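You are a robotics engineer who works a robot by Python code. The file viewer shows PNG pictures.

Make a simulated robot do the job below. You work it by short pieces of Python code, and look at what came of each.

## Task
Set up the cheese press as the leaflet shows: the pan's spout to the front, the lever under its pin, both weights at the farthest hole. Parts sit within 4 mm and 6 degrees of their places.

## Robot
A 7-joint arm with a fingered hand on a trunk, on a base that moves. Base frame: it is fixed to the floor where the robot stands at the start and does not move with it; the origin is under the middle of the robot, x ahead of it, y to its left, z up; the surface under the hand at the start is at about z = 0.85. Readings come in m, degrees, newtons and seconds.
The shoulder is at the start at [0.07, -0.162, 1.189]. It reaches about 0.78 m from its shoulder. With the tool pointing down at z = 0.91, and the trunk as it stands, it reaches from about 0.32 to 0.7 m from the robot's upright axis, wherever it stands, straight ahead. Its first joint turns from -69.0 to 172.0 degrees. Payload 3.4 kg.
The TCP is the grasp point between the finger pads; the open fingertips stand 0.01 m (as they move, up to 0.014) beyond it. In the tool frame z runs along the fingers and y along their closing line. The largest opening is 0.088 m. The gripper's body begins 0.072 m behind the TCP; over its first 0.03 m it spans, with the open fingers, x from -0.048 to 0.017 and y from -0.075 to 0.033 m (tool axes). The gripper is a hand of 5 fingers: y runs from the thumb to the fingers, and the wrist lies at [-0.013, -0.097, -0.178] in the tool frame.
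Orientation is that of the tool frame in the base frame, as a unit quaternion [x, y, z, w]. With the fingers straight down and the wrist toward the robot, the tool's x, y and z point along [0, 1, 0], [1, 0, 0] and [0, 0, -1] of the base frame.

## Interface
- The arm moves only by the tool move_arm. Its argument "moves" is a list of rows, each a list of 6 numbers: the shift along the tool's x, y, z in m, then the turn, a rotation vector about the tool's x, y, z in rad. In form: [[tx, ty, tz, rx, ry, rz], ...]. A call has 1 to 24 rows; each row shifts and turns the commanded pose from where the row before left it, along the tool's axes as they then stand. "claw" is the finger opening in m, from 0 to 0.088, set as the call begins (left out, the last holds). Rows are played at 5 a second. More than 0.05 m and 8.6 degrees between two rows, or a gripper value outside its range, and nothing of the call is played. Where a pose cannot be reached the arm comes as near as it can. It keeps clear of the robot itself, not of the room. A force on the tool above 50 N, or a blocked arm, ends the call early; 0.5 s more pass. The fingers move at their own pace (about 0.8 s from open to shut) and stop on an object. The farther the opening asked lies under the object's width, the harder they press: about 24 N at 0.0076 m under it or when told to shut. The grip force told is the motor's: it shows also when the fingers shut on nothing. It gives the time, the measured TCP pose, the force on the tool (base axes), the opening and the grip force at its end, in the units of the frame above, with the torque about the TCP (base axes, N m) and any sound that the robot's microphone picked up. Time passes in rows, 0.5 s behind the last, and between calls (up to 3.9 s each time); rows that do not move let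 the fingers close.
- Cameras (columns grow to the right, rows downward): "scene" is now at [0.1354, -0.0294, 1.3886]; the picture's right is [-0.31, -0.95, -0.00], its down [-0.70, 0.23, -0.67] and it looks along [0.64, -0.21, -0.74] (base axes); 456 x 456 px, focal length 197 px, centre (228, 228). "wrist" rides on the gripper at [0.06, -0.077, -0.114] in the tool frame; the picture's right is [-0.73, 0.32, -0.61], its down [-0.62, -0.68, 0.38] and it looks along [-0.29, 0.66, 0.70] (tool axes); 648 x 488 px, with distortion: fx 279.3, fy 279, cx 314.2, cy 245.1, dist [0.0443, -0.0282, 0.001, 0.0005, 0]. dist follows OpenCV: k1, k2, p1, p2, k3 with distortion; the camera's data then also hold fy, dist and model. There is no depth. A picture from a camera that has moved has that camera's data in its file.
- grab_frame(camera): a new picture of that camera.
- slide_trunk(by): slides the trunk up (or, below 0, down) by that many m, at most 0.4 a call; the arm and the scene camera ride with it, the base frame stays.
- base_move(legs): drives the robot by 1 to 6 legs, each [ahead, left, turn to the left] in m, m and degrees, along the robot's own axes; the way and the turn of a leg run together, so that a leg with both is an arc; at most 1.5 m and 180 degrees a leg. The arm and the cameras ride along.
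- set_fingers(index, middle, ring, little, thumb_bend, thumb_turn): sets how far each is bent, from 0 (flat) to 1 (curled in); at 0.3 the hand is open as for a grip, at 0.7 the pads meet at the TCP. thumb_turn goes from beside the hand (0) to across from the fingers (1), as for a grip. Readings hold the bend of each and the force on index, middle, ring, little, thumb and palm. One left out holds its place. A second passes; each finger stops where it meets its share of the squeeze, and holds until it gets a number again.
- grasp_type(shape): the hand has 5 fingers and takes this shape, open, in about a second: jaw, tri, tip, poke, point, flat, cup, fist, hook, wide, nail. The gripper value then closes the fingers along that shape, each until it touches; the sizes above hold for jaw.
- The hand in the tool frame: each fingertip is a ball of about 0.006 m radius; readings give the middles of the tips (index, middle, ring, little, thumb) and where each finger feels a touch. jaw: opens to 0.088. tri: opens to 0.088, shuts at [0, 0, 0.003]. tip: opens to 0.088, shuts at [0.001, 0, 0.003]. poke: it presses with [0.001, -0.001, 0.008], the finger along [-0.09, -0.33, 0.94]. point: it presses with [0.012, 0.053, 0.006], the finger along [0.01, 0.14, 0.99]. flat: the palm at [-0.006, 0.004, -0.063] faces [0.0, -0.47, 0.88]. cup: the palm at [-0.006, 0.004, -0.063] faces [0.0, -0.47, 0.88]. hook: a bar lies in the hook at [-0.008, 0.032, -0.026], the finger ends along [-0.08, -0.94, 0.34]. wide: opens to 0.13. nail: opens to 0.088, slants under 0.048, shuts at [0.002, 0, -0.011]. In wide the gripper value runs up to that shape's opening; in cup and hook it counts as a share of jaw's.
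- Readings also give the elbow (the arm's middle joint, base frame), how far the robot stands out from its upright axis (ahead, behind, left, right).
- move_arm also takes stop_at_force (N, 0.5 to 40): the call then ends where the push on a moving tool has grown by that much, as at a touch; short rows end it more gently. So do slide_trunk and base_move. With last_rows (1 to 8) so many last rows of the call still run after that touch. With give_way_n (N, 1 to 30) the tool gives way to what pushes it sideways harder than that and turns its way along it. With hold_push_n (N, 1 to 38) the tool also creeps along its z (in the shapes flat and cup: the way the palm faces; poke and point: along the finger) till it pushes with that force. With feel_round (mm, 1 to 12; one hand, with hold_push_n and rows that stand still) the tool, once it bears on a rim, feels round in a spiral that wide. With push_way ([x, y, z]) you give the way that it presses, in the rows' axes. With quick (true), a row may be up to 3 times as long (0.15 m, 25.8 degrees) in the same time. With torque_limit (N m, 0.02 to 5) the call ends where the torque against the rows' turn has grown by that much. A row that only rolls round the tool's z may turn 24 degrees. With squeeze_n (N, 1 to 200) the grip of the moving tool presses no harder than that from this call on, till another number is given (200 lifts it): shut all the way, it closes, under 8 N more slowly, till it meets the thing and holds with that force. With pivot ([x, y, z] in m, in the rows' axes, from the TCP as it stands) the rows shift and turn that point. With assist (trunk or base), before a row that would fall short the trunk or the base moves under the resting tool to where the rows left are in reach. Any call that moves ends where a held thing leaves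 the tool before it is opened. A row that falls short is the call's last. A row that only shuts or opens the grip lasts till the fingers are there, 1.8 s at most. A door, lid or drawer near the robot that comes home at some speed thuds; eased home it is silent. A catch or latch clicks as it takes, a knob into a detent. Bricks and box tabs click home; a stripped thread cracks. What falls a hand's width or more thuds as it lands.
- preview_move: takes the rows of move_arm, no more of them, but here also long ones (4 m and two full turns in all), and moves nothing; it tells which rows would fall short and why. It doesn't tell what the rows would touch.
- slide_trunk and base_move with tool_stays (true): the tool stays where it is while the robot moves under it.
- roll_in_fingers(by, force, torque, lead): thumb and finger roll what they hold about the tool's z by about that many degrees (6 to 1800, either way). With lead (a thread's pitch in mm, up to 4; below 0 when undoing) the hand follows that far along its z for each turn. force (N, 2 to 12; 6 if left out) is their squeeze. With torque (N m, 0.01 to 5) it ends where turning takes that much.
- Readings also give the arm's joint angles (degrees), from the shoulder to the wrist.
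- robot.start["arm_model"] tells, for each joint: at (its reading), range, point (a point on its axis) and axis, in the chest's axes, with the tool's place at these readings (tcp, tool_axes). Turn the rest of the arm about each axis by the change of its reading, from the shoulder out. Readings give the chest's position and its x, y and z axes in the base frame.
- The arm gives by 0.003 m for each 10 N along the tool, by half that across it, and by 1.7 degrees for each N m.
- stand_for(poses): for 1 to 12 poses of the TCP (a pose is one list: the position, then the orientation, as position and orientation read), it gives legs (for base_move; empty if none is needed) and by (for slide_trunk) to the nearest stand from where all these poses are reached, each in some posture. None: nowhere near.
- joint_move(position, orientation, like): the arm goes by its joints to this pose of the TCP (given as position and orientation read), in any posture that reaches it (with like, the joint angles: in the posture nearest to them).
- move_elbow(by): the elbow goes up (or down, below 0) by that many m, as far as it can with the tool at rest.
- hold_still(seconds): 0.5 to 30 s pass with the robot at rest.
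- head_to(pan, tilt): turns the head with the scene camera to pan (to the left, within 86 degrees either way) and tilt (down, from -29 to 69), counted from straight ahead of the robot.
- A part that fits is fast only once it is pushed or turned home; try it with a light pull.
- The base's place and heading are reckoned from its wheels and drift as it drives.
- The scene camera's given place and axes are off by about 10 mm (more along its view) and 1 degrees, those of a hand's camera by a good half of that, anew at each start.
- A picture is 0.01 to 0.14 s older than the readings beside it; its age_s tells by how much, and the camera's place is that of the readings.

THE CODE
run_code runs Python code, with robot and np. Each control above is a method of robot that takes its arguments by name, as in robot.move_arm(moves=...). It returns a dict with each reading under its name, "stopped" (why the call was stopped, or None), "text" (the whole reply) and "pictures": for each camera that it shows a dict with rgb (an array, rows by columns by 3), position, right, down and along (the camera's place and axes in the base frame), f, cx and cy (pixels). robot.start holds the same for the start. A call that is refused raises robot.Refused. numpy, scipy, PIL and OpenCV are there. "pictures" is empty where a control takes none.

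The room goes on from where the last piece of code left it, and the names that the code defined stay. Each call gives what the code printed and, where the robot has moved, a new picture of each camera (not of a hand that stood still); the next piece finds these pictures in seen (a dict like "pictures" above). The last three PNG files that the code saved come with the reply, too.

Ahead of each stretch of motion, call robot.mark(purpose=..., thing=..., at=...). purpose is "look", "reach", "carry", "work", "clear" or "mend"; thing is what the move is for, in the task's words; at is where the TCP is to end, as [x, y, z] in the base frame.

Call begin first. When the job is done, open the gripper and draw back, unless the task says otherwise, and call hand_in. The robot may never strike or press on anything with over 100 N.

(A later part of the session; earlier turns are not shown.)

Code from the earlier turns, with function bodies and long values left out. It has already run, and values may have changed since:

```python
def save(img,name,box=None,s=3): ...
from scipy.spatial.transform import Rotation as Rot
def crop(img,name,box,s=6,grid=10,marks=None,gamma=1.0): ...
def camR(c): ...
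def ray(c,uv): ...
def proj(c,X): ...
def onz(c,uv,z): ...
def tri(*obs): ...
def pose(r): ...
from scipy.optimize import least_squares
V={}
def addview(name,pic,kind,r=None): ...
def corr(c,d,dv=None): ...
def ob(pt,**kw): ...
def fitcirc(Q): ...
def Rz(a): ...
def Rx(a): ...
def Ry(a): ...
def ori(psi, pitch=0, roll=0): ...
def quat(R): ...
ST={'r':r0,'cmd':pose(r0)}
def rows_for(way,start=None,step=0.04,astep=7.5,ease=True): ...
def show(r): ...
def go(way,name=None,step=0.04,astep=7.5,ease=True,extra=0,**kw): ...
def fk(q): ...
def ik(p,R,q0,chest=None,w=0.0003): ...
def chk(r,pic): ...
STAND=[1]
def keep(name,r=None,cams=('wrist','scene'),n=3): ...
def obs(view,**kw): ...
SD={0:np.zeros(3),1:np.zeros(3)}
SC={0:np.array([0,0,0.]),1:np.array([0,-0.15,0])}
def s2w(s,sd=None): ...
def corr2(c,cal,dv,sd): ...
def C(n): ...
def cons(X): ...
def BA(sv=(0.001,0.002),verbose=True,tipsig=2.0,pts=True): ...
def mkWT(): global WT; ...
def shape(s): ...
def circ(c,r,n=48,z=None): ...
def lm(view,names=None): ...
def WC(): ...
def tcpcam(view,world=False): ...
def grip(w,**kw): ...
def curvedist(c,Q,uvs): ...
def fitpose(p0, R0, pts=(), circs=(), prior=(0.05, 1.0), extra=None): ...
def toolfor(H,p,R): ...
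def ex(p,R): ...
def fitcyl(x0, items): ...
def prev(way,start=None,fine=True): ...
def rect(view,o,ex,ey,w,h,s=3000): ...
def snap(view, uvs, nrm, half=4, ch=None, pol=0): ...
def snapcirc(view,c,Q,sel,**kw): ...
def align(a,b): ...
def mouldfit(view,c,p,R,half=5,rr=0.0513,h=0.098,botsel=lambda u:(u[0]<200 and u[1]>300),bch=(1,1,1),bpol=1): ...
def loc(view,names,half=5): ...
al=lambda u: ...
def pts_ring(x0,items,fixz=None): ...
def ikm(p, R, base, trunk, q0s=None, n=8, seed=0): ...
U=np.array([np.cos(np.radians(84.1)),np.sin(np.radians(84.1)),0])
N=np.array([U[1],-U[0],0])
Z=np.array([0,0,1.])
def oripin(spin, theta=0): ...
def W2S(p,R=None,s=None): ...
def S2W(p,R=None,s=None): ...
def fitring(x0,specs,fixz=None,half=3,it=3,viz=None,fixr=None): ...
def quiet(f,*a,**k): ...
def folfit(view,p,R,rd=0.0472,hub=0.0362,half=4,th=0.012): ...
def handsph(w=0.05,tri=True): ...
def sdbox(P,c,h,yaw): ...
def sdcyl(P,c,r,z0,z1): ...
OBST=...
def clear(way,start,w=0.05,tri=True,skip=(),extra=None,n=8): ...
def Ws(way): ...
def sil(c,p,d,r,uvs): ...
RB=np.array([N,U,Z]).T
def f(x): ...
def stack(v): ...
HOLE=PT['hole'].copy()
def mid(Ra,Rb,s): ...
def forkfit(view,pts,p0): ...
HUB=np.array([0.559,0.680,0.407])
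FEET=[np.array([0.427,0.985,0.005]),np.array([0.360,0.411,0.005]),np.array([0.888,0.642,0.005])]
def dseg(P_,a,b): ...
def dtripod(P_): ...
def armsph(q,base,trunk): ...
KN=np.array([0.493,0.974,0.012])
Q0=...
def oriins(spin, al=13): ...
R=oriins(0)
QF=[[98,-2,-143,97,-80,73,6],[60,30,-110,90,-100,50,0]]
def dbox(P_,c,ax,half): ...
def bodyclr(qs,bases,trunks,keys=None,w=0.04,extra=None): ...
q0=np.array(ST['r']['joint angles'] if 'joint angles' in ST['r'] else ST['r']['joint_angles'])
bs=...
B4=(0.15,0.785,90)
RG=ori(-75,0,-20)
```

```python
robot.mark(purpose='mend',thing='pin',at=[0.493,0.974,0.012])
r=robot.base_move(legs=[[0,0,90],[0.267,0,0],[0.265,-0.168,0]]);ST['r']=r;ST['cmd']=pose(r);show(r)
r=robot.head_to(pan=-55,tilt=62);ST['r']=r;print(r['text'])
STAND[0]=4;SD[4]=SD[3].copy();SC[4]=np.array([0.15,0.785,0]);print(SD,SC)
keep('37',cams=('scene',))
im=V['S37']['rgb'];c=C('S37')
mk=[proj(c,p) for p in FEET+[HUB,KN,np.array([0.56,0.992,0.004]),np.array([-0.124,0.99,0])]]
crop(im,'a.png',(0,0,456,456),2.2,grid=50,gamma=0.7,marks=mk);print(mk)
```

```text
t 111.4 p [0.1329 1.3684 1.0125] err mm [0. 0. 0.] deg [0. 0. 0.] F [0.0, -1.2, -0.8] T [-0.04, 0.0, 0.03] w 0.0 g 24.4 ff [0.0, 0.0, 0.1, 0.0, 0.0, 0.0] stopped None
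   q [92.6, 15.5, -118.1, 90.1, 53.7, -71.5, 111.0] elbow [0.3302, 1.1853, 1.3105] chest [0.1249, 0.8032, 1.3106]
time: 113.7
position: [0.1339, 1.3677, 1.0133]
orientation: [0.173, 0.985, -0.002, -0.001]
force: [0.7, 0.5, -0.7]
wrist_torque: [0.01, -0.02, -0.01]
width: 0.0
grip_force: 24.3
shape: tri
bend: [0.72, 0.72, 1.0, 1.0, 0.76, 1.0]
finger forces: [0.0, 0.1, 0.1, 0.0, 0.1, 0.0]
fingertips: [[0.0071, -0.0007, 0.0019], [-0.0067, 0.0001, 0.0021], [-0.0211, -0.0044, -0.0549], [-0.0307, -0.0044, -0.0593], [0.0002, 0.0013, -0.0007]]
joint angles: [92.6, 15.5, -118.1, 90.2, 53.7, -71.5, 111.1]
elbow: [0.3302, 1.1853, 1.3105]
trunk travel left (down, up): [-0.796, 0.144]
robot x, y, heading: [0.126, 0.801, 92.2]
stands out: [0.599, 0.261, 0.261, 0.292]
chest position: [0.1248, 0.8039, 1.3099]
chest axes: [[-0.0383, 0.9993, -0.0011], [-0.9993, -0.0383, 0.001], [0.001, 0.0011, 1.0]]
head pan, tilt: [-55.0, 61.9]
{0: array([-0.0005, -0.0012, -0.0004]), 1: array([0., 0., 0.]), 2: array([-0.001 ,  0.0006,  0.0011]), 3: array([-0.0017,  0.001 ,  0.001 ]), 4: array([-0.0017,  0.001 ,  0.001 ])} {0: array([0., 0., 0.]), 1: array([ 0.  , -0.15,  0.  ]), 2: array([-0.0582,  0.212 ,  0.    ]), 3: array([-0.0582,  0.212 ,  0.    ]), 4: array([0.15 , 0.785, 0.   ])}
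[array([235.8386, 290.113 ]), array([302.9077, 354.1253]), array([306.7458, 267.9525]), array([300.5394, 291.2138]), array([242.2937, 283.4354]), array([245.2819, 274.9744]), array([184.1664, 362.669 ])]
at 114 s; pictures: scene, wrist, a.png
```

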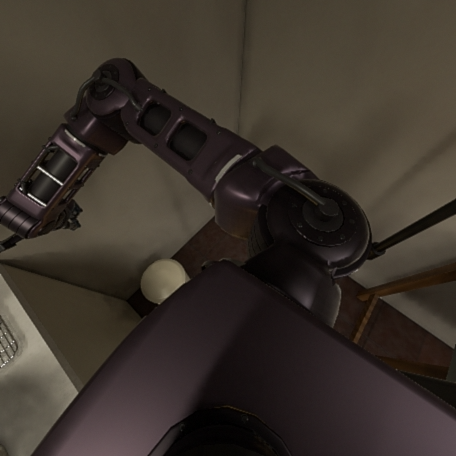

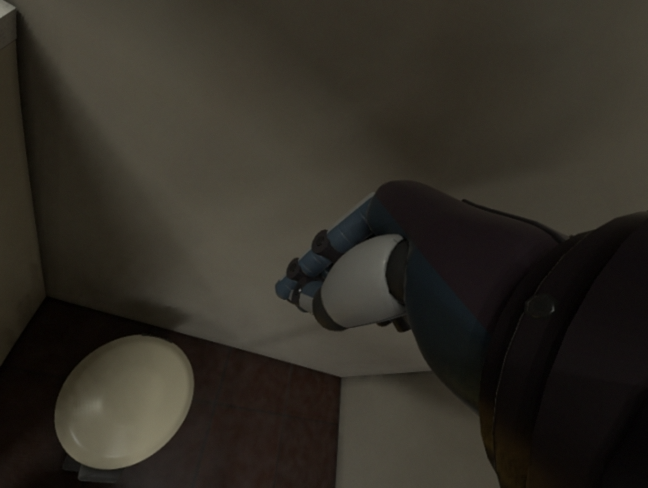

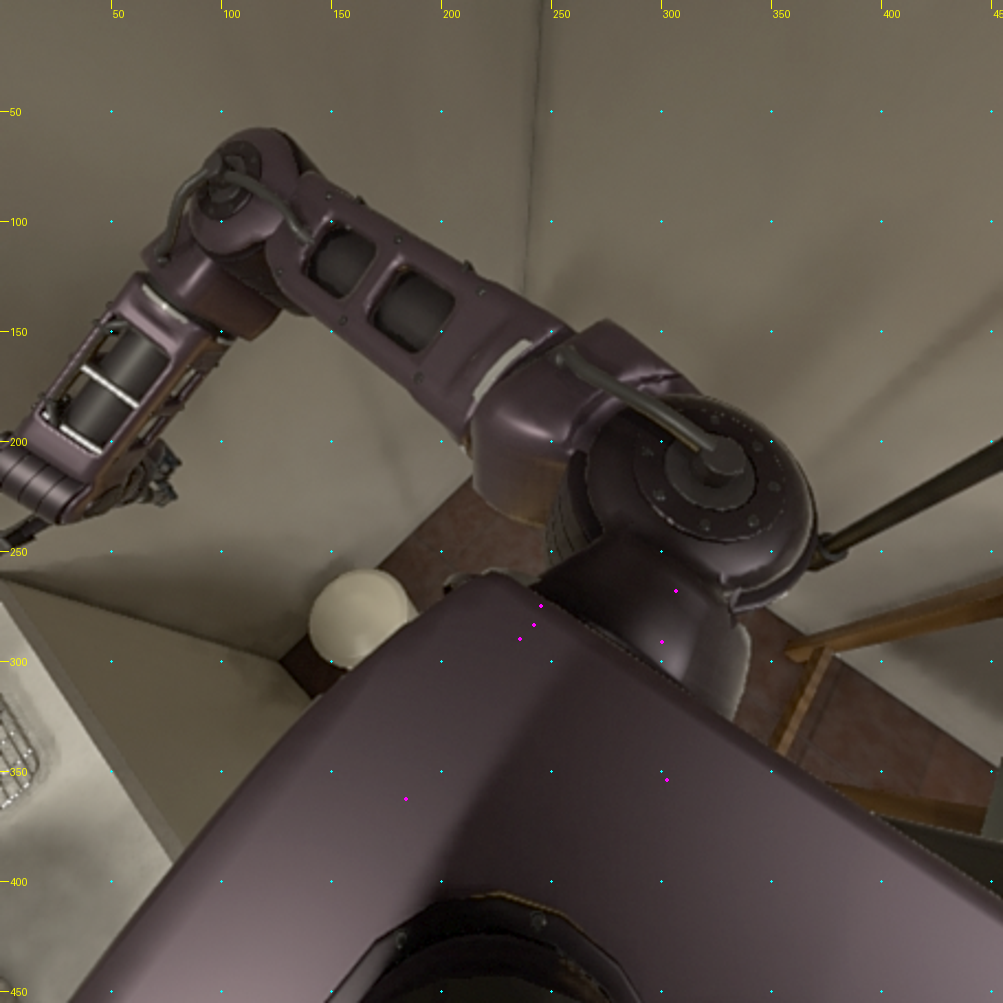

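```python
keep('37',cams=('wrist',));cw=C('W37')
print(proj(cw,np.array([1.133,1.45,0])),'vs (340,377)',proj(cw,np.array([-0.05,1.581,0])),'vs (47,296)',onz(cw,(340,377),0),onz(cw,(47,296),0))
B4=(0.126,0.801,92.2)
for tr,h in((-0.6,0.12),(-0.57,0.13),(-0.55,0.15)):
    pre=KN+np.array([0.025,0.007,h]);m=ikm(pre,RG,B4,tr,[[50,40,-119,73,-98,66,18]]);print(tr,h,pre,m[0],m[1],ikm(KN,RG,B4,tr,[[50,40,-119,73,-98,66,18]])[:2])
    qs=[q0+(m[1]-q0)*s for s in np.linspace(0,1,21)];ps=np.array([armsph(q,B4,0.12)[1] for q in qs])
    print(' dev',dseg(ps,ps[0],ps[-1]).max().round(3),'zmin',ps[:,2].min().round(3),ps[-1].round(3),bodyclr(qs,[B4]*21,[0.12]*21))
    print(' sink',bodyclr([m[1]]*15,[B4]*15,np.linspace(0.12,tr,15)))
```

```text
[345.2579 386.3252] vs (340,377) [ 64.9419 297.6864] vs (47,296) [1.0972 1.4874 0.    ] [-0.0913  1.5746  0.    ]
-0.6 0.12 [0.518 0.981 0.132] 10.8 [  53.   78. -111.   93.  -82.   70.  -10.] (np.float64(20.3), array([  33.,   57., -104.,   67.,  -78.,   61.,  -17.]))
 dev 0.074 zmin 0.841 [0.515 0.986 0.853] {'tripod': (0.18, 20, 4), 'cab': (0.149, 0, 61), 'wallL': (0.118, 5, 37)}
 sink {'tripod': (0.062, 14, 26)}
-0.57 0.13 [0.518 0.981 0.142] 13.0 [  49.   75. -110.   88.  -81.   68.  -12.] (np.float64(20.8), array([  30.,   51., -103.,   55.,  -75.,   60.,  -23.]))
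 dev 0.087 zmin 0.82 [0.521 0.982 0.833] {'tripod': (0.186, 20, 3), 'cab': (0.149, 0, 61), 'wallL': (0.117, 5, 37)}
 sink {'tripod': (0.065, 14, 26)}
-0.55 0.15 [0.518 0.981 0.162] 13.0 [  49.   75. -110.   88.  -81.   68.  -12.] (np.float64(20.7), array([  28.,   45., -103.,   45.,  -71.,   60.,  -29.]))
 dev 0.087 zmin 0.82 [0.521 0.982 0.833] {'tripod': (0.186, 20, 3), 'cab': (0.149, 0, 61), 'wallL': (0.117, 5, 37)}
 sink {'tripod': (0.072, 14, 26)}
at 114 s; pictures: none, as the robot has not moved
```

```python
crop(V['S37']['rgb'],'a.png',(340,190,456,330),7,grid=10,gamma=0.6,marks=[proj(C('S37'),np.array([0.5576,0.6816,z])) for z in(1.02,1.1,1.2)])
crop(V['S36']['rgb'],'b.png',(90,160,320,340),4.3,grid=10,gamma=0.6)
crop(V['W37']['rgb'],'c.png',(0,0,400,488),2,grid=20,gamma=0.5)
print(tri((C('S35'),(21,267.5)),(C('S36'),(296.3,216.3))))
```

```text
(array([0.566 , 0.6861, 1.0116]), [array([-0.1, -0.1]), array([-0. ,  0.1])])
at 114 s; pictures: a.png, b.png, c.png
```

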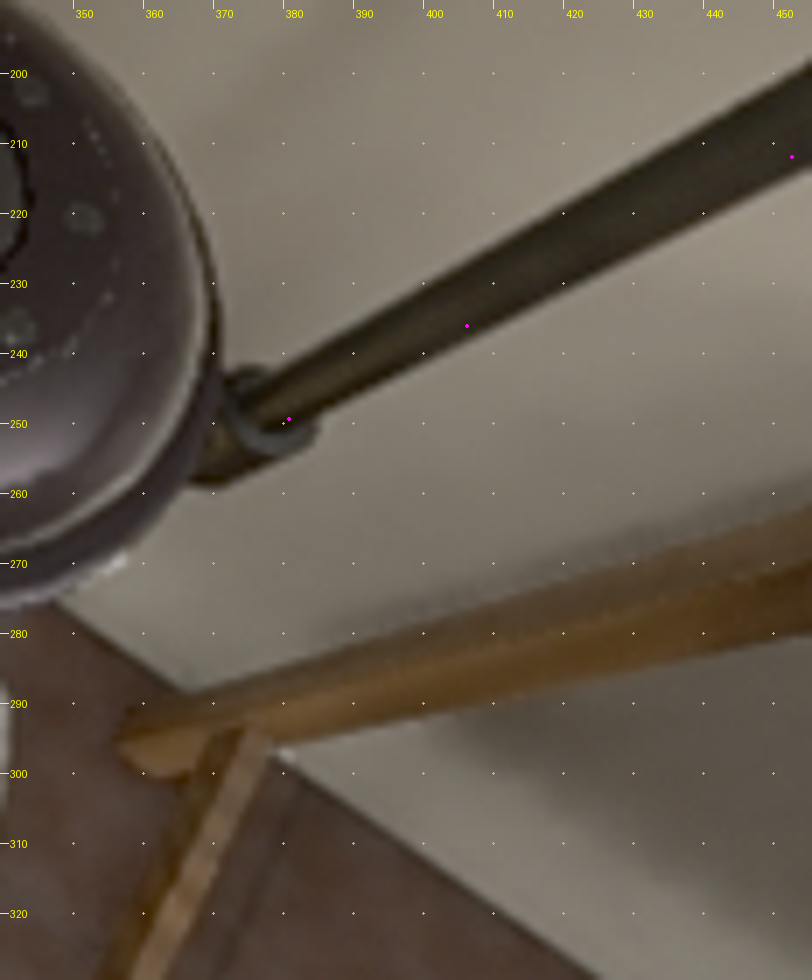

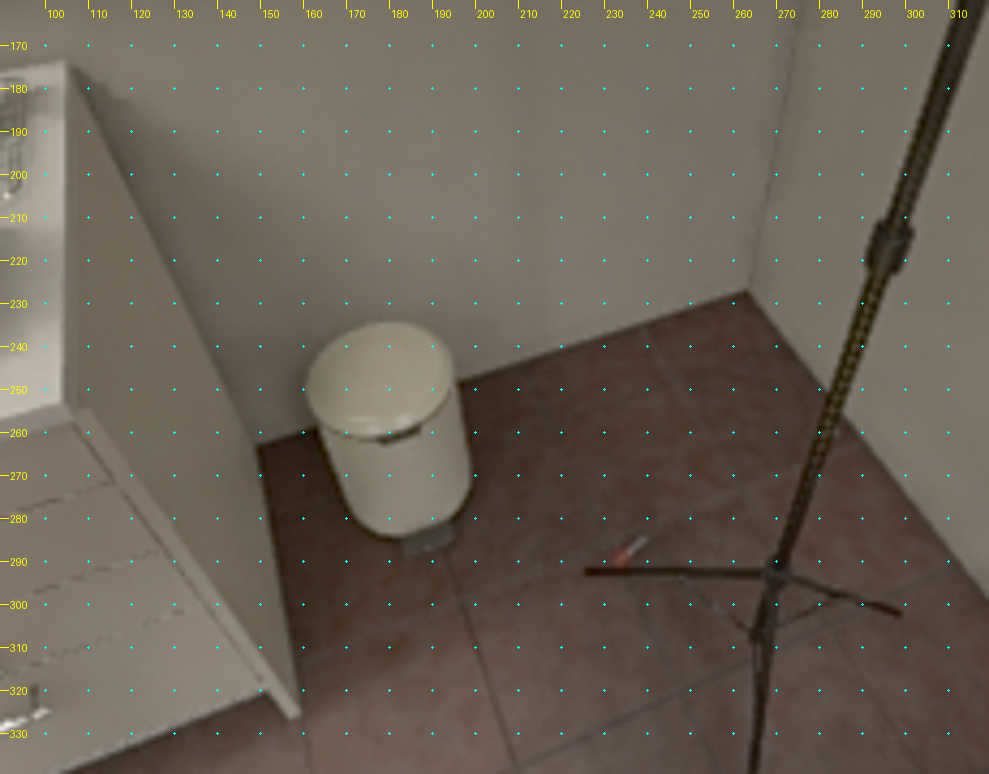

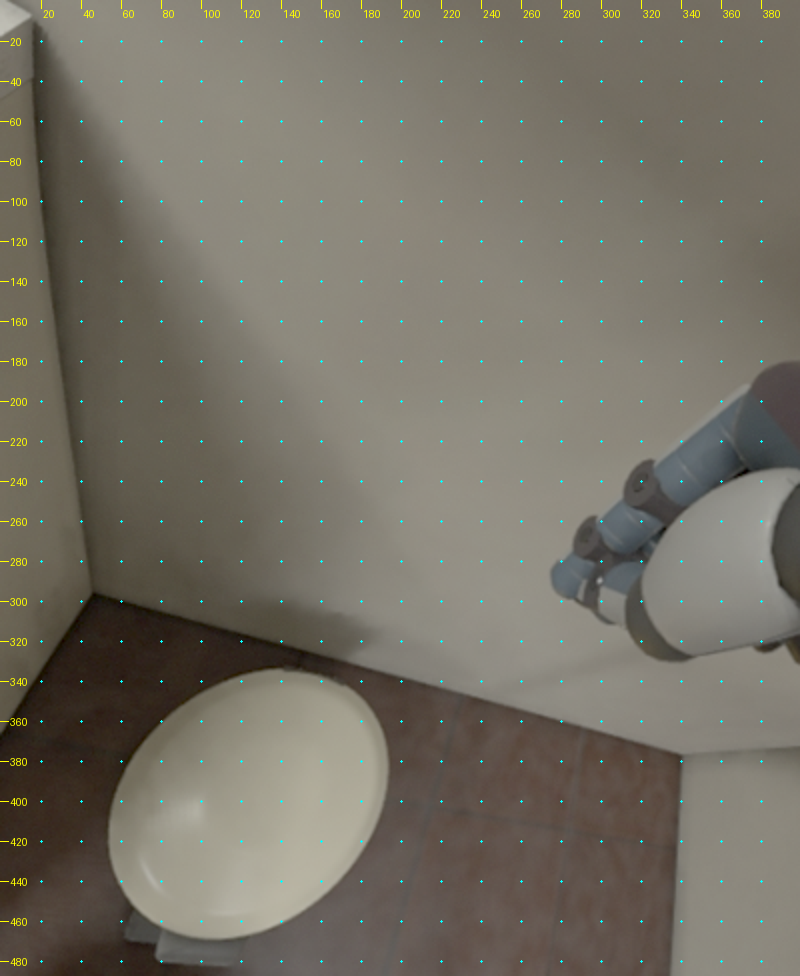

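```python
SC[4]=np.array([0.126,0.801,0]);SD[4]=np.array([0.003,0.0,np.radians(-1.7)])
B4=(0.129,0.801,90.5)
pre=KN+np.array([0.03,0.01,0.15]);m=ikm(pre,RG,B4,-0.55,[[50,40,-119,73,-98,66,18]]);print(m[:2])
p,R=W2S(pre+Z*0.67,RG)
robot.mark(purpose='mend',thing='pin',at=KN.tolist())
r=robot.joint_move(position=p.tolist(),orientation=Rot.from_matrix(R).as_quat().tolist(),like=m[1].tolist());ST['r']=r;ST['cmd']=pose(r);show(r)
print(p)
qn=np.array(r['joint_angles'] if 'joint_angles' in r else r['joint angles'])
print(bodyclr([qn]*15,[B4]*15,np.linspace(0.12,-0.55,15)))
if abs(qn-m[1]).max()<25 and not r['stopped']:
    r=robot.slide_trunk(by=-0.4);ST['r']=r;ST['cmd']=pose(r);show(r)
keep('38')
cw=C('W38');mk=[proj(cw,p) for p in FEET+[HUB,KN,np.array([0.56,0.992,0.004])]];print(mk)
crop(V['W38']['rgb'],'a.png',(0,0,648,488),1.6,grid=40,gamma=0.6,marks=mk)
```

```text
(np.float64(12.1), array([  53.,   73., -114.,   87.,  -81.,   69.,  -12.]))
t 117.6 p [0.5145 0.996  0.8316] err mm [0. 0. 0.] deg [0. 0. 0.] F [0.8, -0.7, 0.5] T [0.02, 0.01, 0.0] w 0.0 g 23.8 ff [0.1, 0.0, 0.0, 0.1, 0.1, 0.0] stopped None
   q [55.5, 72.8, -116.8, 87.4, -80.1, 68.0, -12.5] elbow [0.5664, 0.9771, 1.2328] chest [0.1274, 0.8023, 1.3082]
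[0.5144 0.9956 0.832 ]
{'tripod': (0.075, 14, 26)}
t 123.1 p [0.5144 0.9969 0.4337] err mm [0. 0. 0.] deg [0. 0. 0.] F [0.3, 0.8, -0.2] T [0.02, 0.0, 0.01] w 0.0 g 24.0 ff [0.0, 0.1, 0.0, 0.1, 0.1, 0.1] stopped None
   q [54.1, 72.6, -115.2, 86.9, -80.4, 68.1, -12.5] elbow [0.5655, 0.9769, 0.8348] chest [0.1267, 0.8025, 0.9113]
[array([ 91.0369, 361.2999]), array([296.2193, 231.6163]), array([127.7521,  34.7821]), array([377.6582, 141.3315]), array([ 71.9162, 321.1371]), array([ 22.0907, 290.0705])]
at 123 s; pictures: scene, wrist, a.png
```

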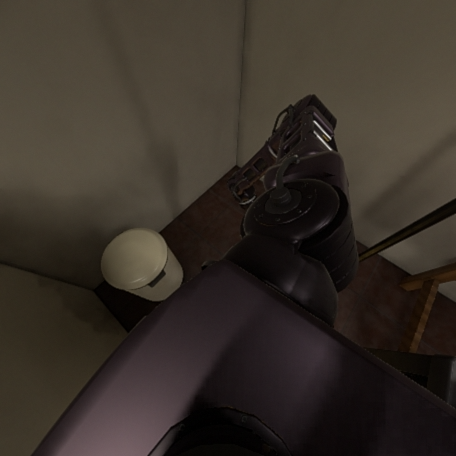

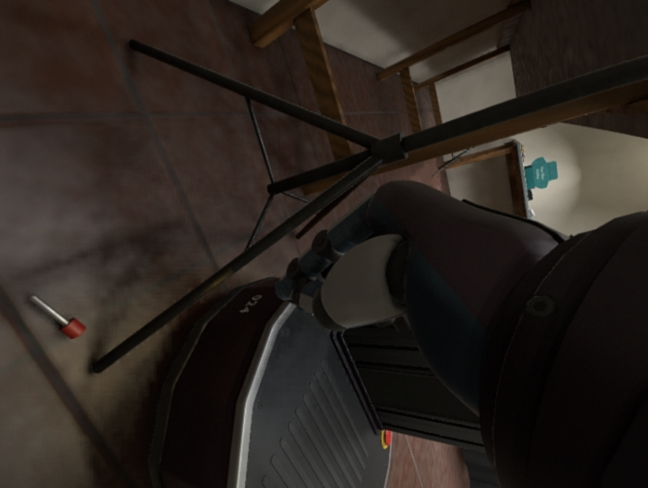

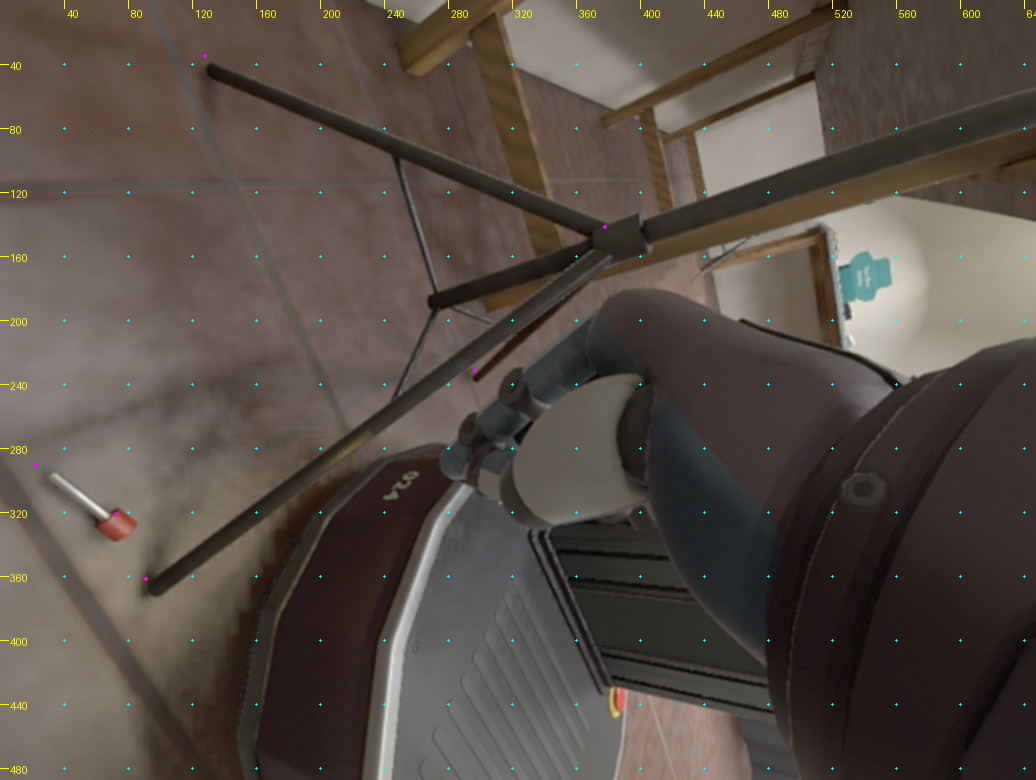

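```python
crop(V['W38']['rgb'],'a.png',(20,280,120,380),9,grid=10,gamma=0.7)
for nm,px,z in [('knob',(72.5,327.7),0.012),('tip',(32.5,297.5),0.004),('footL',(96,368.5),0.007),('footB',(132,44),0.007),('footR',(297.5,236),0.007)]:
    print(nm,onz(cw,px,z))
F2=[onz(cw,px,0.007) for px in((96,368.5),(297.5,236),(132,44))];ctr=np.mean(F2,0);print(ctr)
for px in((388,148),(271,188)):
    o,d=ray(cw,px);t=(ctr[:2]-o[:2])@d[:2]/(d[:2]@d[:2]);print(o+t*d)
```

```text
knob [0.4848 0.9781 0.012 ]
tip [0.5456 0.9887 0.004 ]
footL [0.4142 0.9864 0.007 ]
footB [0.871  0.6448 0.007 ]
footR [0.3467 0.4165 0.007 ]
[0.544  0.6825 0.007 ]
[0.5463 0.6823 0.4186]
[0.5455 0.6824 0.2023]
at 123 s; pictures: a.png
```

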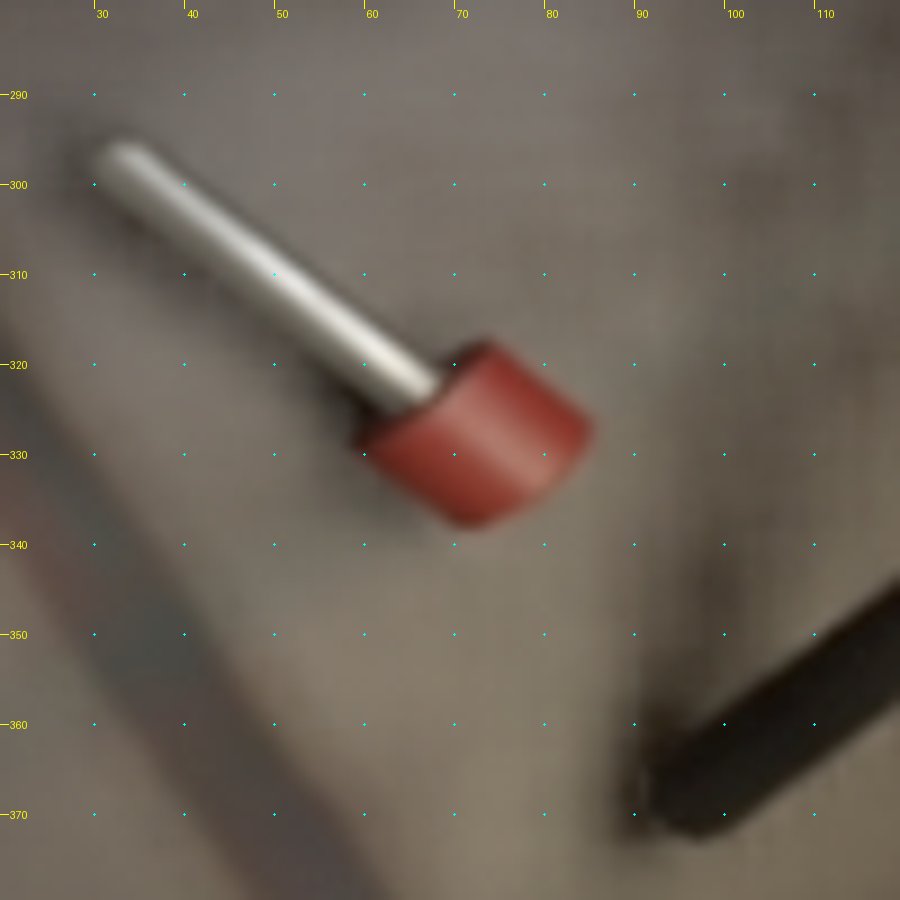

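```python
SD[4]=np.array([0.0165,-0.003,np.radians(-1.7)]);B4=(0.1425,0.798,90.5)
print(bodyclr([qn]*15,[B4]*15,np.linspace(-0.28,-0.57,15)))
r=robot.slide_trunk(by=-0.29);ST['r']=r;ST['cmd']=pose(r);show(r)
keep('39',cams=('wrist',));cw=C('W39');KN=np.array([0.498,0.975,0.012]);TP=np.array([0.559,0.986,0.004])
mk=[proj(cw,p) for p in FEET+[HUB,KN,TP]];print(mk)
x,y=((mk[-1]+mk[-2])/2).astype(int)
crop(V['W39']['rgb'],'a.png',(max(0,x-70),y-60,x+70,y+60),7,grid=10,gamma=0.7,marks=mk)
```

```text
{'tripod': (0.077, 14, 26)}
t 127.6 p [0.5142 0.997  0.1437] err mm [0. 0. 0.] deg [0. 0. 0.] F [0.0, -0.4, -0.2] T [0.0, -0.01, -0.01] w 0.0 g 24.1 ff [0.1, 0.1, 0.0, 0.0, 0.1, 0.0] stopped None
   q [53.8, 72.6, -114.8, 86.7, -80.4, 68.3, -12.7] elbow [0.5689, 0.9812, 0.5424] chest [0.1258, 0.8014, 0.622]
[array([222.6594, 399.8357]), array([386.1148, 218.1567]), array([235.5441, -71.2526]), array([682.8756,  55.7999]), array([197.2946, 333.1327]), array([140.3724, 282.4837])]
at 128 s; pictures: scene, wrist, a.png
```

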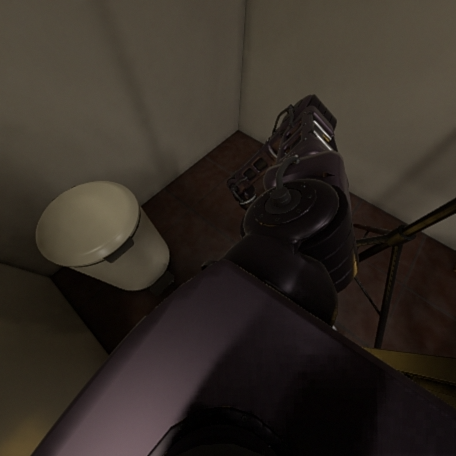

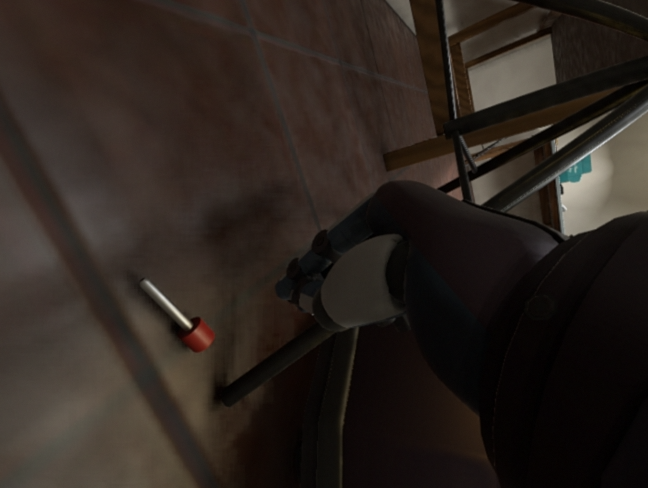

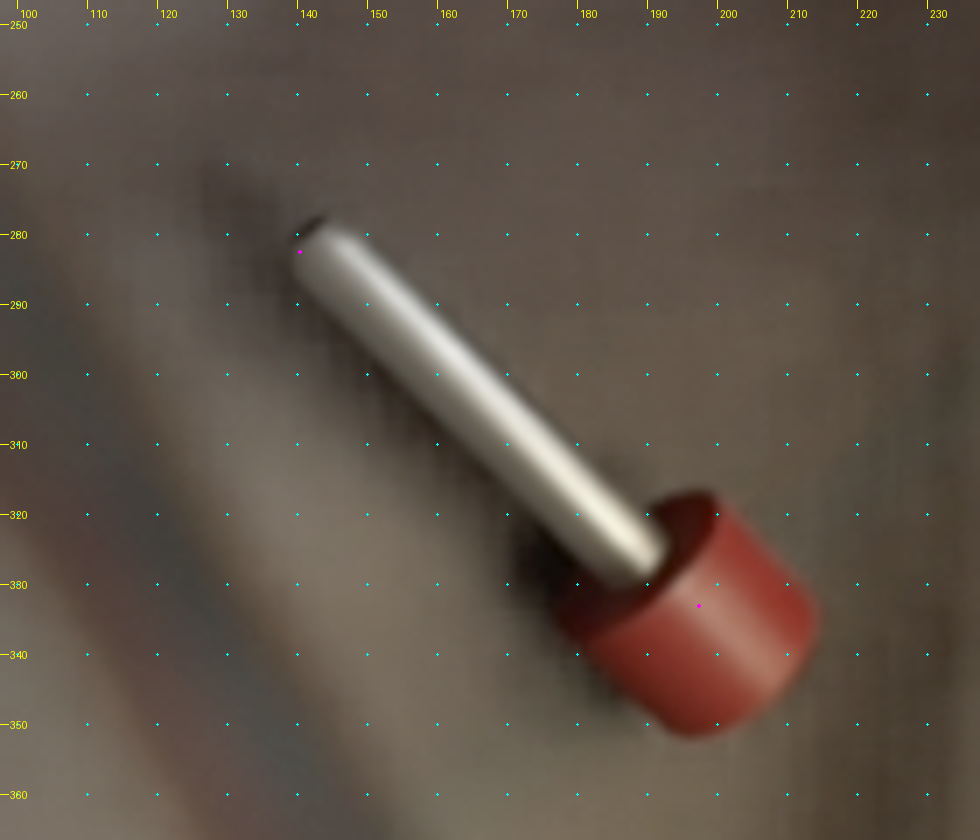

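```python
def pinmodel(x):
    S=x[:3];a=np.array([np.cos(x[3])*np.cos(x[4]),np.sin(x[3])*np.cos(x[4]),np.sin(x[4])]);return S,a
def ring(c0,a,r,n=90):
    e=np.cross(a,[0.3,0.2,1.]);e/=np.linalg.norm(e);f=np.cross(a,e);t=np.linspace(0,2*np.pi,n+1);return c0+r*(np.outer(np.cos(t),e)+np.outer(np.sin(t),f))
def projs(c,P_): return np.array([proj(c,p) for p in P_])
def pdist(uv,poly):
    a=poly[:-1];b=poly[1:];t=np.clip(((uv-a)*(b-a)).sum(1)/np.maximum(((b-a)**2).sum(1),1e-12),0,1);return np.linalg.norm(uv-a-t[:,None]*(b-a),axis=1).min()
def pinres(c,o,S,a,dim):
    rk,Lk,rs,Ls=dim;res=[];sc=c['f']/np.linalg.norm(S-c['position'])
    for key,r in(('shaft',rs),('knob',rk)):
        for uv in o.get(key,[]):
            O,d=ray(c,uv);n=np.cross(d,a);n/=np.linalg.norm(n);res.append((abs((S-O)@n)-r)*sc)
    for key,c0,r in(('rear',S-a*(Lk-0.0003),rk-0.0003),('front',S,rk-0.0003),('root',S,rs)):
        if key in o:
            poly=projs(c,ring(c0,a,r,60));res+=[pdist(np.array(uv),poly) for uv in o[key]]
    if 'tip' in o: res+=list(proj(c,S+a*Ls)-o['tip'])
    return res
def pindraw(c,S,a,dim):
    rk,Lk,rs,Ls=dim;return list(projs(c,np.r_[ring(S,a,rk,24),ring(S-a*Lk,a,rk,24),ring(S,a,rs,12),ring(S+a*(Ls-0.002),a,rs,12),[S+a*Ls]]))
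PO={'W39':dict(shaft=[(149.6,281.2),(192.5,324.6),(139.9,287.5),(183.2,330.4)],knob=[(200.6,318.5),(213.5,332.9),(178.2,338.2),(193.9,351.8)],rear=[(210.4,343.9),(203.2,350.4)],front=[(196.1,328.2),(188.9,335.4),(191.8,318.5)],tip=(141.8,280.4))}
def fitfloor(views,x0):
    def f(x):
        S,a=pinmodel(x);dim=x[5:9];res=[]
        for v in views: res+=pinres(C(v),PO[v],S,a,dim)
        res+=[(S[2]-dim[0]*np.cos(x[4])-x[9])*1e4,(S[2]+a[2]*(dim[3]-0.002)-dim[2]-x[9])*1e4,x[9]/0.002*0.3]
        return res
    s=least_squares(f,x0,x_scale=[1e-3]*3+[.02,.02]+[1e-3]*5);S,a=pinmodel(s.x)
    print('S',S,'dir',np.degrees(s.x[3:5]),'dim',s.x[5:9],'floor',s.x[9].round(4),'rms',np.sqrt(np.mean(s.fun**2)).round(2));return s.x
XP=fitfloor(['W39'],np.array([0.508,0.977,0.011,0.17,-0.12,0.011,0.02,0.004,0.053,0]))
S,a=pinmodel(XP);crop(V['W39']['rgb'],'a.png',(120,260,240,370),8,grid=10,gamma=0.7,marks=pindraw(cw,S,a,XP[5:9]))
print('foot',onz(cw,(225,397),0.008))
```

```text
S [0.5059 0.9774 0.0106] dir [ 7.6467 -7.2471] dim [0.0108 0.0198 0.0041 0.0547] floor -0.0001 rms 0.72
foot [0.4292 0.9833 0.008 ]
at 128 s; pictures: a.png
```

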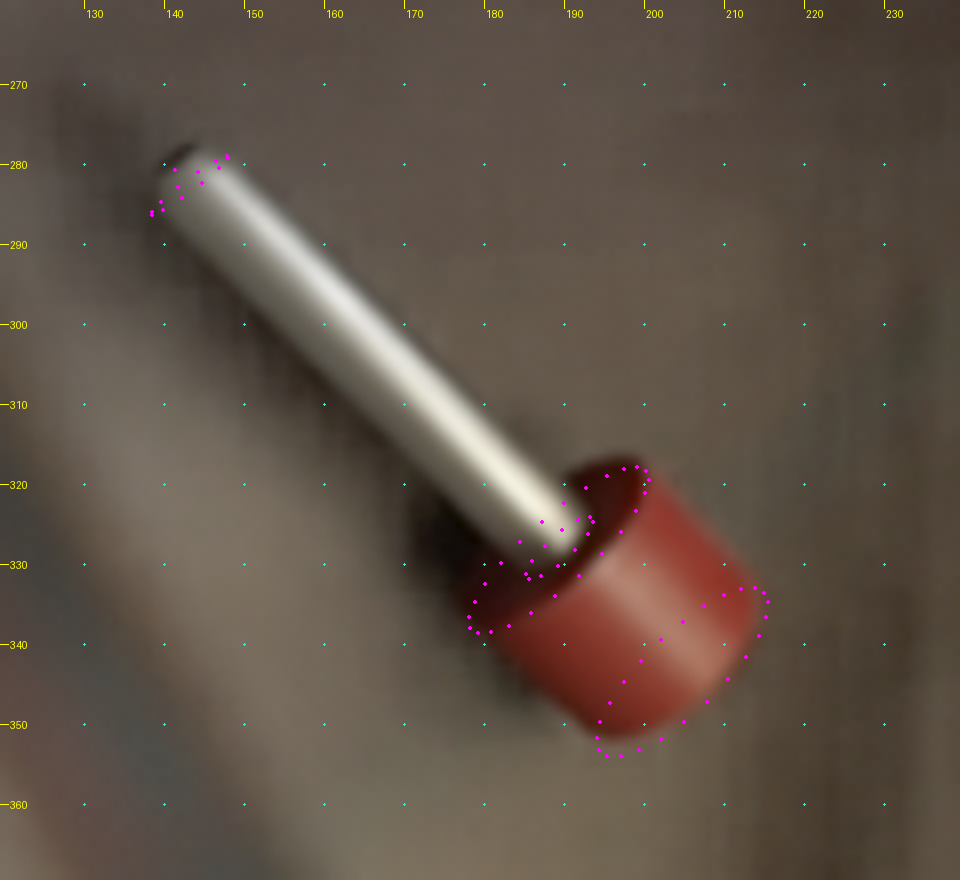

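```python
print(V['W32']['tips'],V['W33']['tips'])
KN=S-a*0.0097;print(KN)
RG=ori(-81.5,0,-20)
for roll in(-15,-20,-25):
    R=ori(-81.5,0,roll);H=handsph(0.038,True);P_=H[:,:3]@R.T+KN-R[:,2]*0.004;d=dtripod(P_)-H[:,3];print(roll,d.min().round(3),H[d.argmin()])
way=Ws([(KN-RG[:,2]*0.048,RG)])
if prev(way+Ws([(KN-RG[:,2]*0.002,RG)])):
    r=go(way,claw=0.038,step=0.03,stop_at_force=None) if False else go(way,claw=0.038,step=0.025)
    keep('40',cams=('wrist',));cw=C('W40');print(r['fingertips'])
    mk=pindraw(cw,S,a,XP[5:9]);x,y=np.mean(mk,0).astype(int);crop(V['W40']['rgb'],'a.png',(x-80,y-80,x+80,y+60),6.5,grid=10,gamma=0.7,marks=mk)
```

```text
[[ 0.0069  0.0297  0.0034]
 [-0.007   0.0275  0.0027]
 [-0.0214 -0.0057 -0.0461]
 [-0.0303 -0.0068 -0.0522]
 [-0.0001 -0.0284  0.0031]] [[ 0.0079  0.0124  0.0029]
 [-0.0068  0.0111  0.0041]
 [-0.0214 -0.0057 -0.0461]
 [-0.0304 -0.0072 -0.0523]
 [ 0.0001 -0.0185  0.0033]]
[0.4964 0.9761 0.0118]
-15 0.014 [-0.035  0.02  -0.045  0.012]
-20 0.018 [-0.035  0.02  -0.045  0.012]
-25 0.023 [-0.035  0.02  -0.045  0.012]
4 rows: every row is in reach
t 129.5 p [0.4912 0.9905 0.0552] err mm [ 0.6 -1.9 -1.7] deg [-0.1 -0.   0.5] F [-0.5, -0.1, -0.8] T [-0.03, 0.0, 0.0] w 0.0375 g 0.0 ff [0.1, 0.0, 0.0, 0.1, 0.0, 0.0] stopped None
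   q [40.4, 57.8, -112.3, 66.3, -70.1, 59.7, -17.4] elbow [0.5272, 1.0029, 0.4743] chest [0.1257, 0.8014, 0.6221]
   > joints allow a turn about the tool's z of: [50.0, -80.0]
[[0.0075, 0.025, 0.0025], [-0.0077, 0.0256, 0.0025], [-0.0208, -0.0051, -0.0468], [-0.0311, -0.007, -0.0526], [0.0003, -0.0255, 0.0032]]
at 130 s; pictures: scene, wrist, a.png
```

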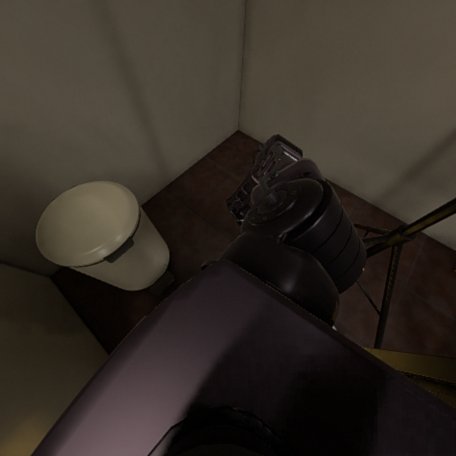

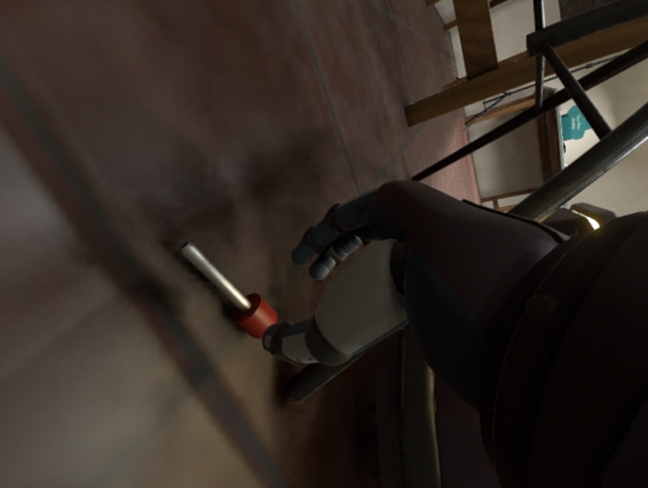

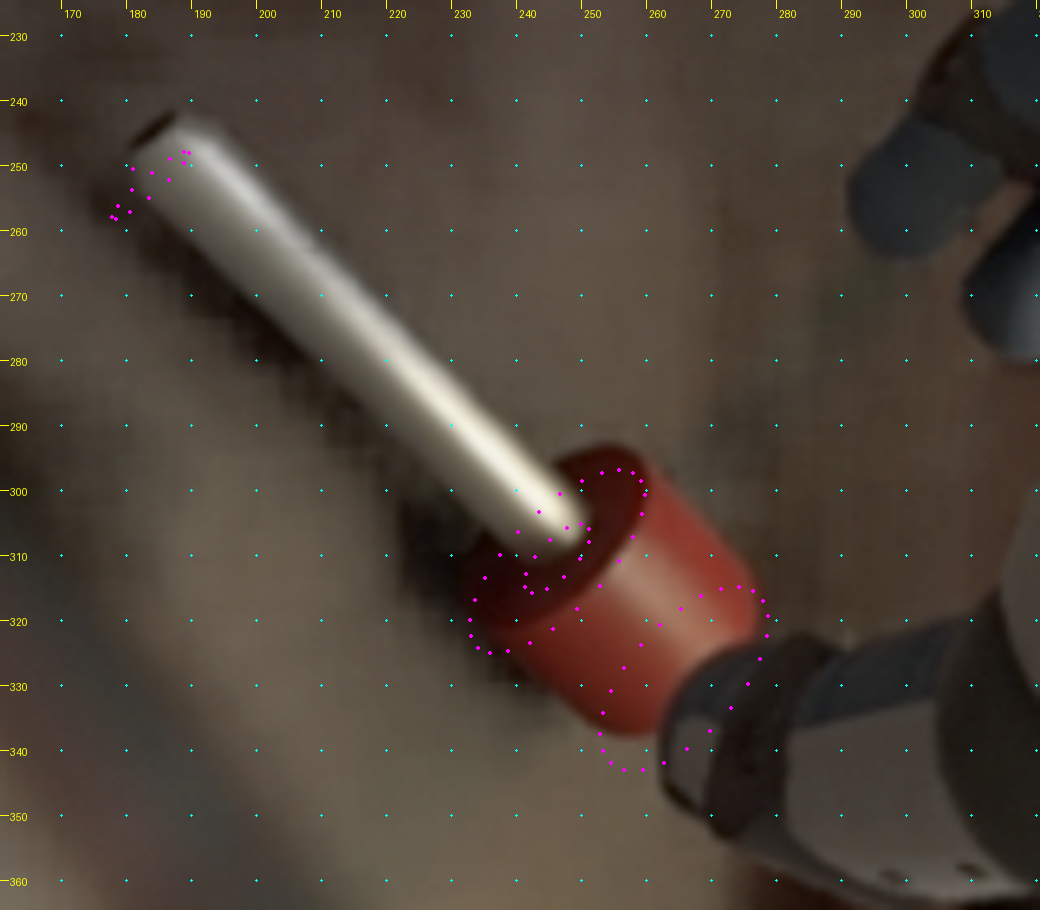

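```python
PO['W40']=dict(shaft=[(195.1,246.8),(249.0,301.0),(182.0,254.5),(239.0,308.3)],knob=[(260.5,296.0),(275.1,311.4),(237.4,325.3),(251.3,336.0)],front=[(248.2,294.5),(254.7,292.7),(259.7,301.4),(252.8,313.0),(243.6,319.9)],rear=[(257.4,337.7),(277,318.3)],tip=(183.9,244.5))
def pinres(c,o,S,a,dim):
    rk,Lk,rs,Ls=dim;res=[];sc=c['f']/np.linalg.norm(S-c['position'])
    for key,r in(('shaft',rs),('knob',rk)):
        for uv in o.get(key,[]):
            O,d=ray(c,uv);n=np.cross(d,a);n/=np.linalg.norm(n);res.append((abs((S-O)@n)-r)*sc)
    for key,c0,r in(('rear',S-a*(Lk-0.0008),rk-0.0006),('front',S,rk-0.0002),('root',S,rs)):
        if key in o:
            poly=projs(c,ring(c0,a,r,60));res+=[pdist(np.array(uv),poly) for uv in o[key]]
    if 'tip' in o: res+=list(proj(c,S+a*Ls)-o['tip'])
    return res
X1=fitfloor(['W40'],XP);X2=fitfloor(['W39','W40'],XP);X0=fitfloor(['W39'],XP)
S,a=pinmodel(X1);mk=pindraw(cw,S,a,X1[5:9])
tc=tcpcam('W40',True);print('tcp by camera',tc[0],'reading',S2W(*pose(r))[0])
tips=np.array(r['fingertips']);mk+=[proj(cw,tc[0]+tc[1]@t) for t in tips[[0,1,4]]]
crop(V['W40']['rgb'],'a.png',(165,225,335,365),6,grid=10,gamma=0.7,marks=mk)
print('knob in tool',tc[1].T@(S-a*0.01-tc[0]),tc[1].T@a)
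```

```text
S [0.5074 0.9758 0.0108] dir [ 5.8958 -7.8669] dim [0.0113 0.0188 0.004  0.0546] floor -0.0003 rms 0.76
S [0.5111 0.9806 0.0178] dir [ 6.5549 -7.4038] dim [0.0105 0.0226 0.0038 0.0522] floor 0.0075 rms 1.34
S [0.5059 0.9774 0.0106] dir [ 7.6426 -7.2448] dim [0.0108 0.0205 0.0041 0.0547] floor -0.0001 rms 0.71
tcp by camera [0.5154 0.976  0.056 ] reading [0.5132 0.9766 0.0552]
knob in tool [-0.0017 -0.0016  0.0473] [ 0.9764  0.0519 -0.2097]
at 130 s; pictures: a.png
```

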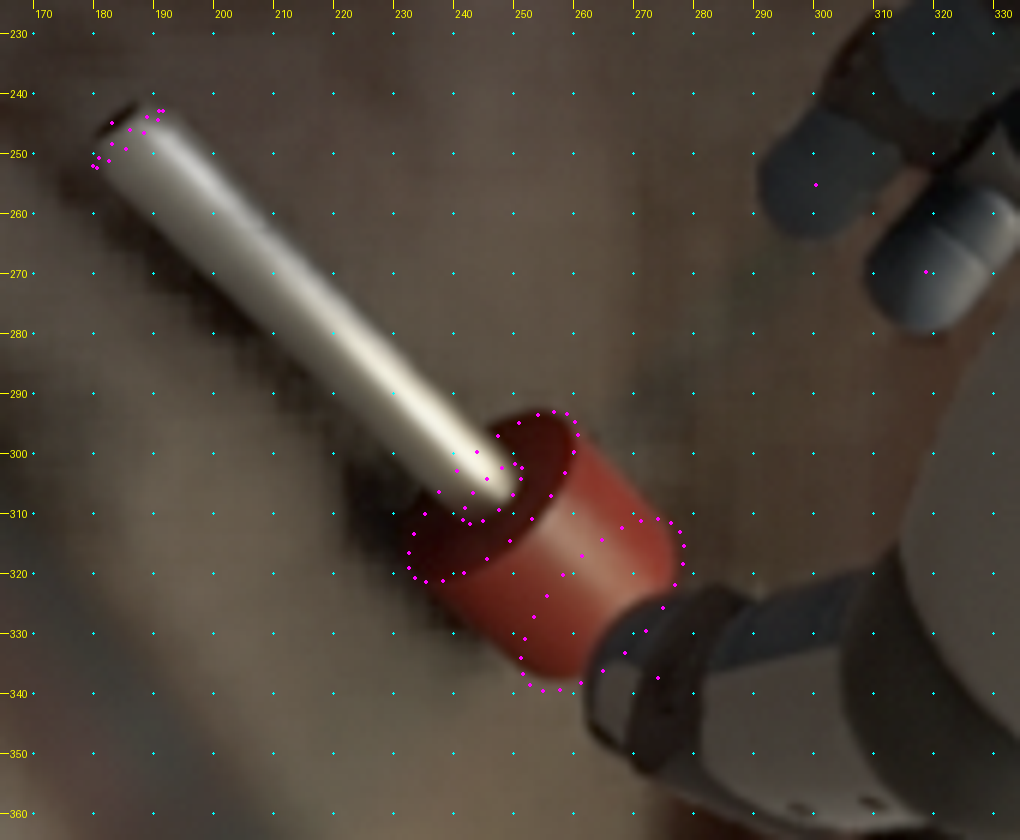

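```python
keep('41',cams=('wrist',));cw=C('W41')
import cv2
A=V['W40']['rgb'][225:345,165:285].astype(np.float32).mean(2);B=V['W41']['rgb'][225:345,165:285].astype(np.float32).mean(2)
print(cv2.phaseCorrelate(A,B));A=V['W40']['rgb'][0:230,0:230].astype(np.float32).mean(2);B=V['W41']['rgb'][0:230,0:230].astype(np.float32).mean(2);print(cv2.phaseCorrelate(A,B))
print(tcpcam('W41',True)[0],tcpcam('W40',True)[0],tcpcam('W39',True)[0],V['W41'].get('age_s'))
mk=pindraw(cw,S,a,X1[5:9]);crop(V['W41']['rgb'],'a.png',(165,225,335,365),6,grid=10,gamma=0.6,marks=mk)
```

```text
((-0.02989283670692089, -0.04747387739526232), 0.9938648767603768)
((-0.02201886545381626, -0.006498488529047108), 0.9819600799348619)
[0.5154 0.976  0.056 ] [0.5154 0.976  0.056 ] [0.5371 0.982  0.1428] 0.019
at 130 s; pictures: a.png
```

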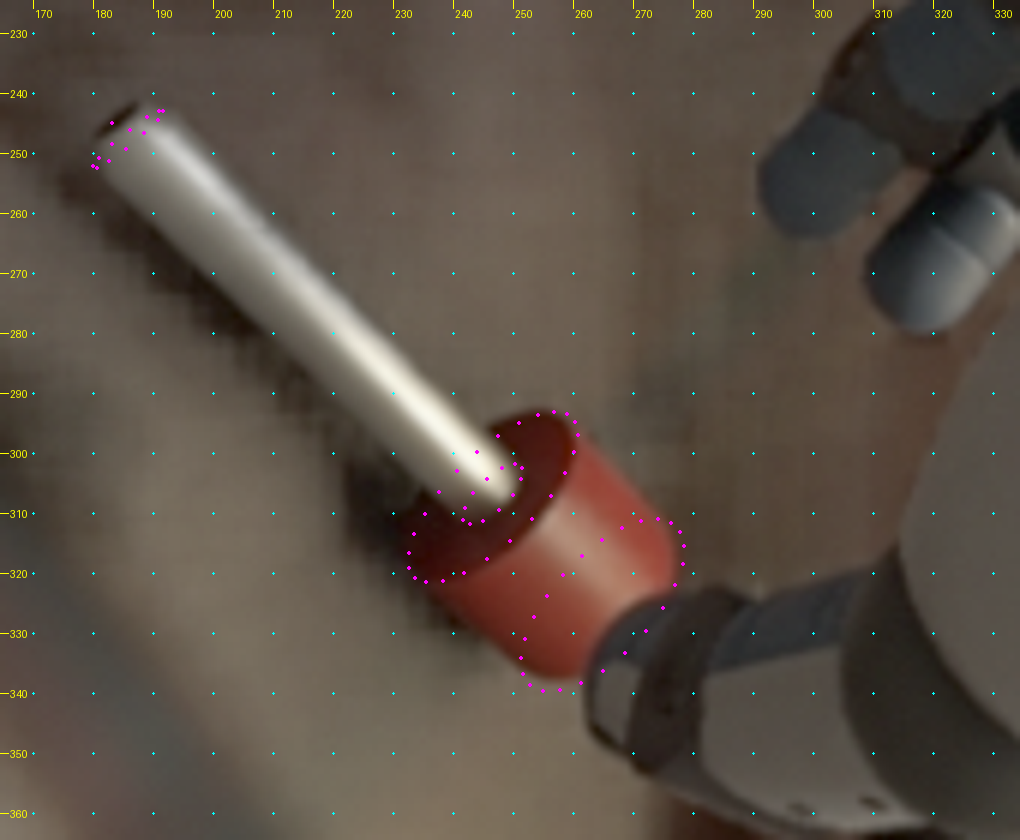

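```python
KN=S-a*0.0095;RG2=ori(-83.3,0,-20)
pc,Rc=S2W(*ST['cmd']);off=tc[0]-pc;print('off',off)
tgt=KN-RG2[:,2]*0.002-off*0.6
r=go(Ws([(tgt-RG2[:,2]*0.012,RG2),(tgt,RG2)]),step=0.012,stop_at_force=5,extra=1)
keep('42',cams=('wrist',));cw=C('W42');print(r['fingertips'])
tc=tcpcam('W42',True);print(tc[0],'knob in tool',tc[1].T@(KN-tc[0]),tc[1].T@a)
mk=pindraw(cw,S,a,X1[5:9]);tips=np.array(r['fingertips']);mk+=[proj(cw,tc[0]+tc[1]@t) for t in tips[[0,1,4]]]
crop(V['W42']['rgb'],'a.png',(190,190,350,365),6,grid=10,gamma=0.6,marks=mk)
```

```text
off [ 0.0028 -0.0025 -0.0009]
t 131.8 p [0.4759 0.9879 0.0124] err mm [ 0.8 -2.  -2.2] deg [-0.3 -0.5  0.2] F [0.3, 0.7, -0.9] T [-0.03, -0.04, 0.02] w 0.0375 g 0.0 ff [0.0, 0.0, 0.1, 0.0, 0.0, 0.0] stopped None
   q [33.9, 49.0, -109.7, 52.9, -65.2, 58.7, -21.6] elbow [0.4969, 1.0029, 0.4317] chest [0.1257, 0.8014, 0.6221]
   > joints allow a turn about the tool's z of: [30.0, -80.0]
[[0.0075, 0.025, 0.0025], [-0.0077, 0.0256, 0.0025], [-0.0208, -0.0051, -0.0468], [-0.0311, -0.007, -0.0526], [0.0003, -0.0255, 0.0032]]
[0.5005 0.973  0.0136] knob in tool [-0.0016 -0.0022  0.0021] [ 0.9789  0.0177 -0.2036]
at 132 s; pictures: scene, wrist, a.png
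```

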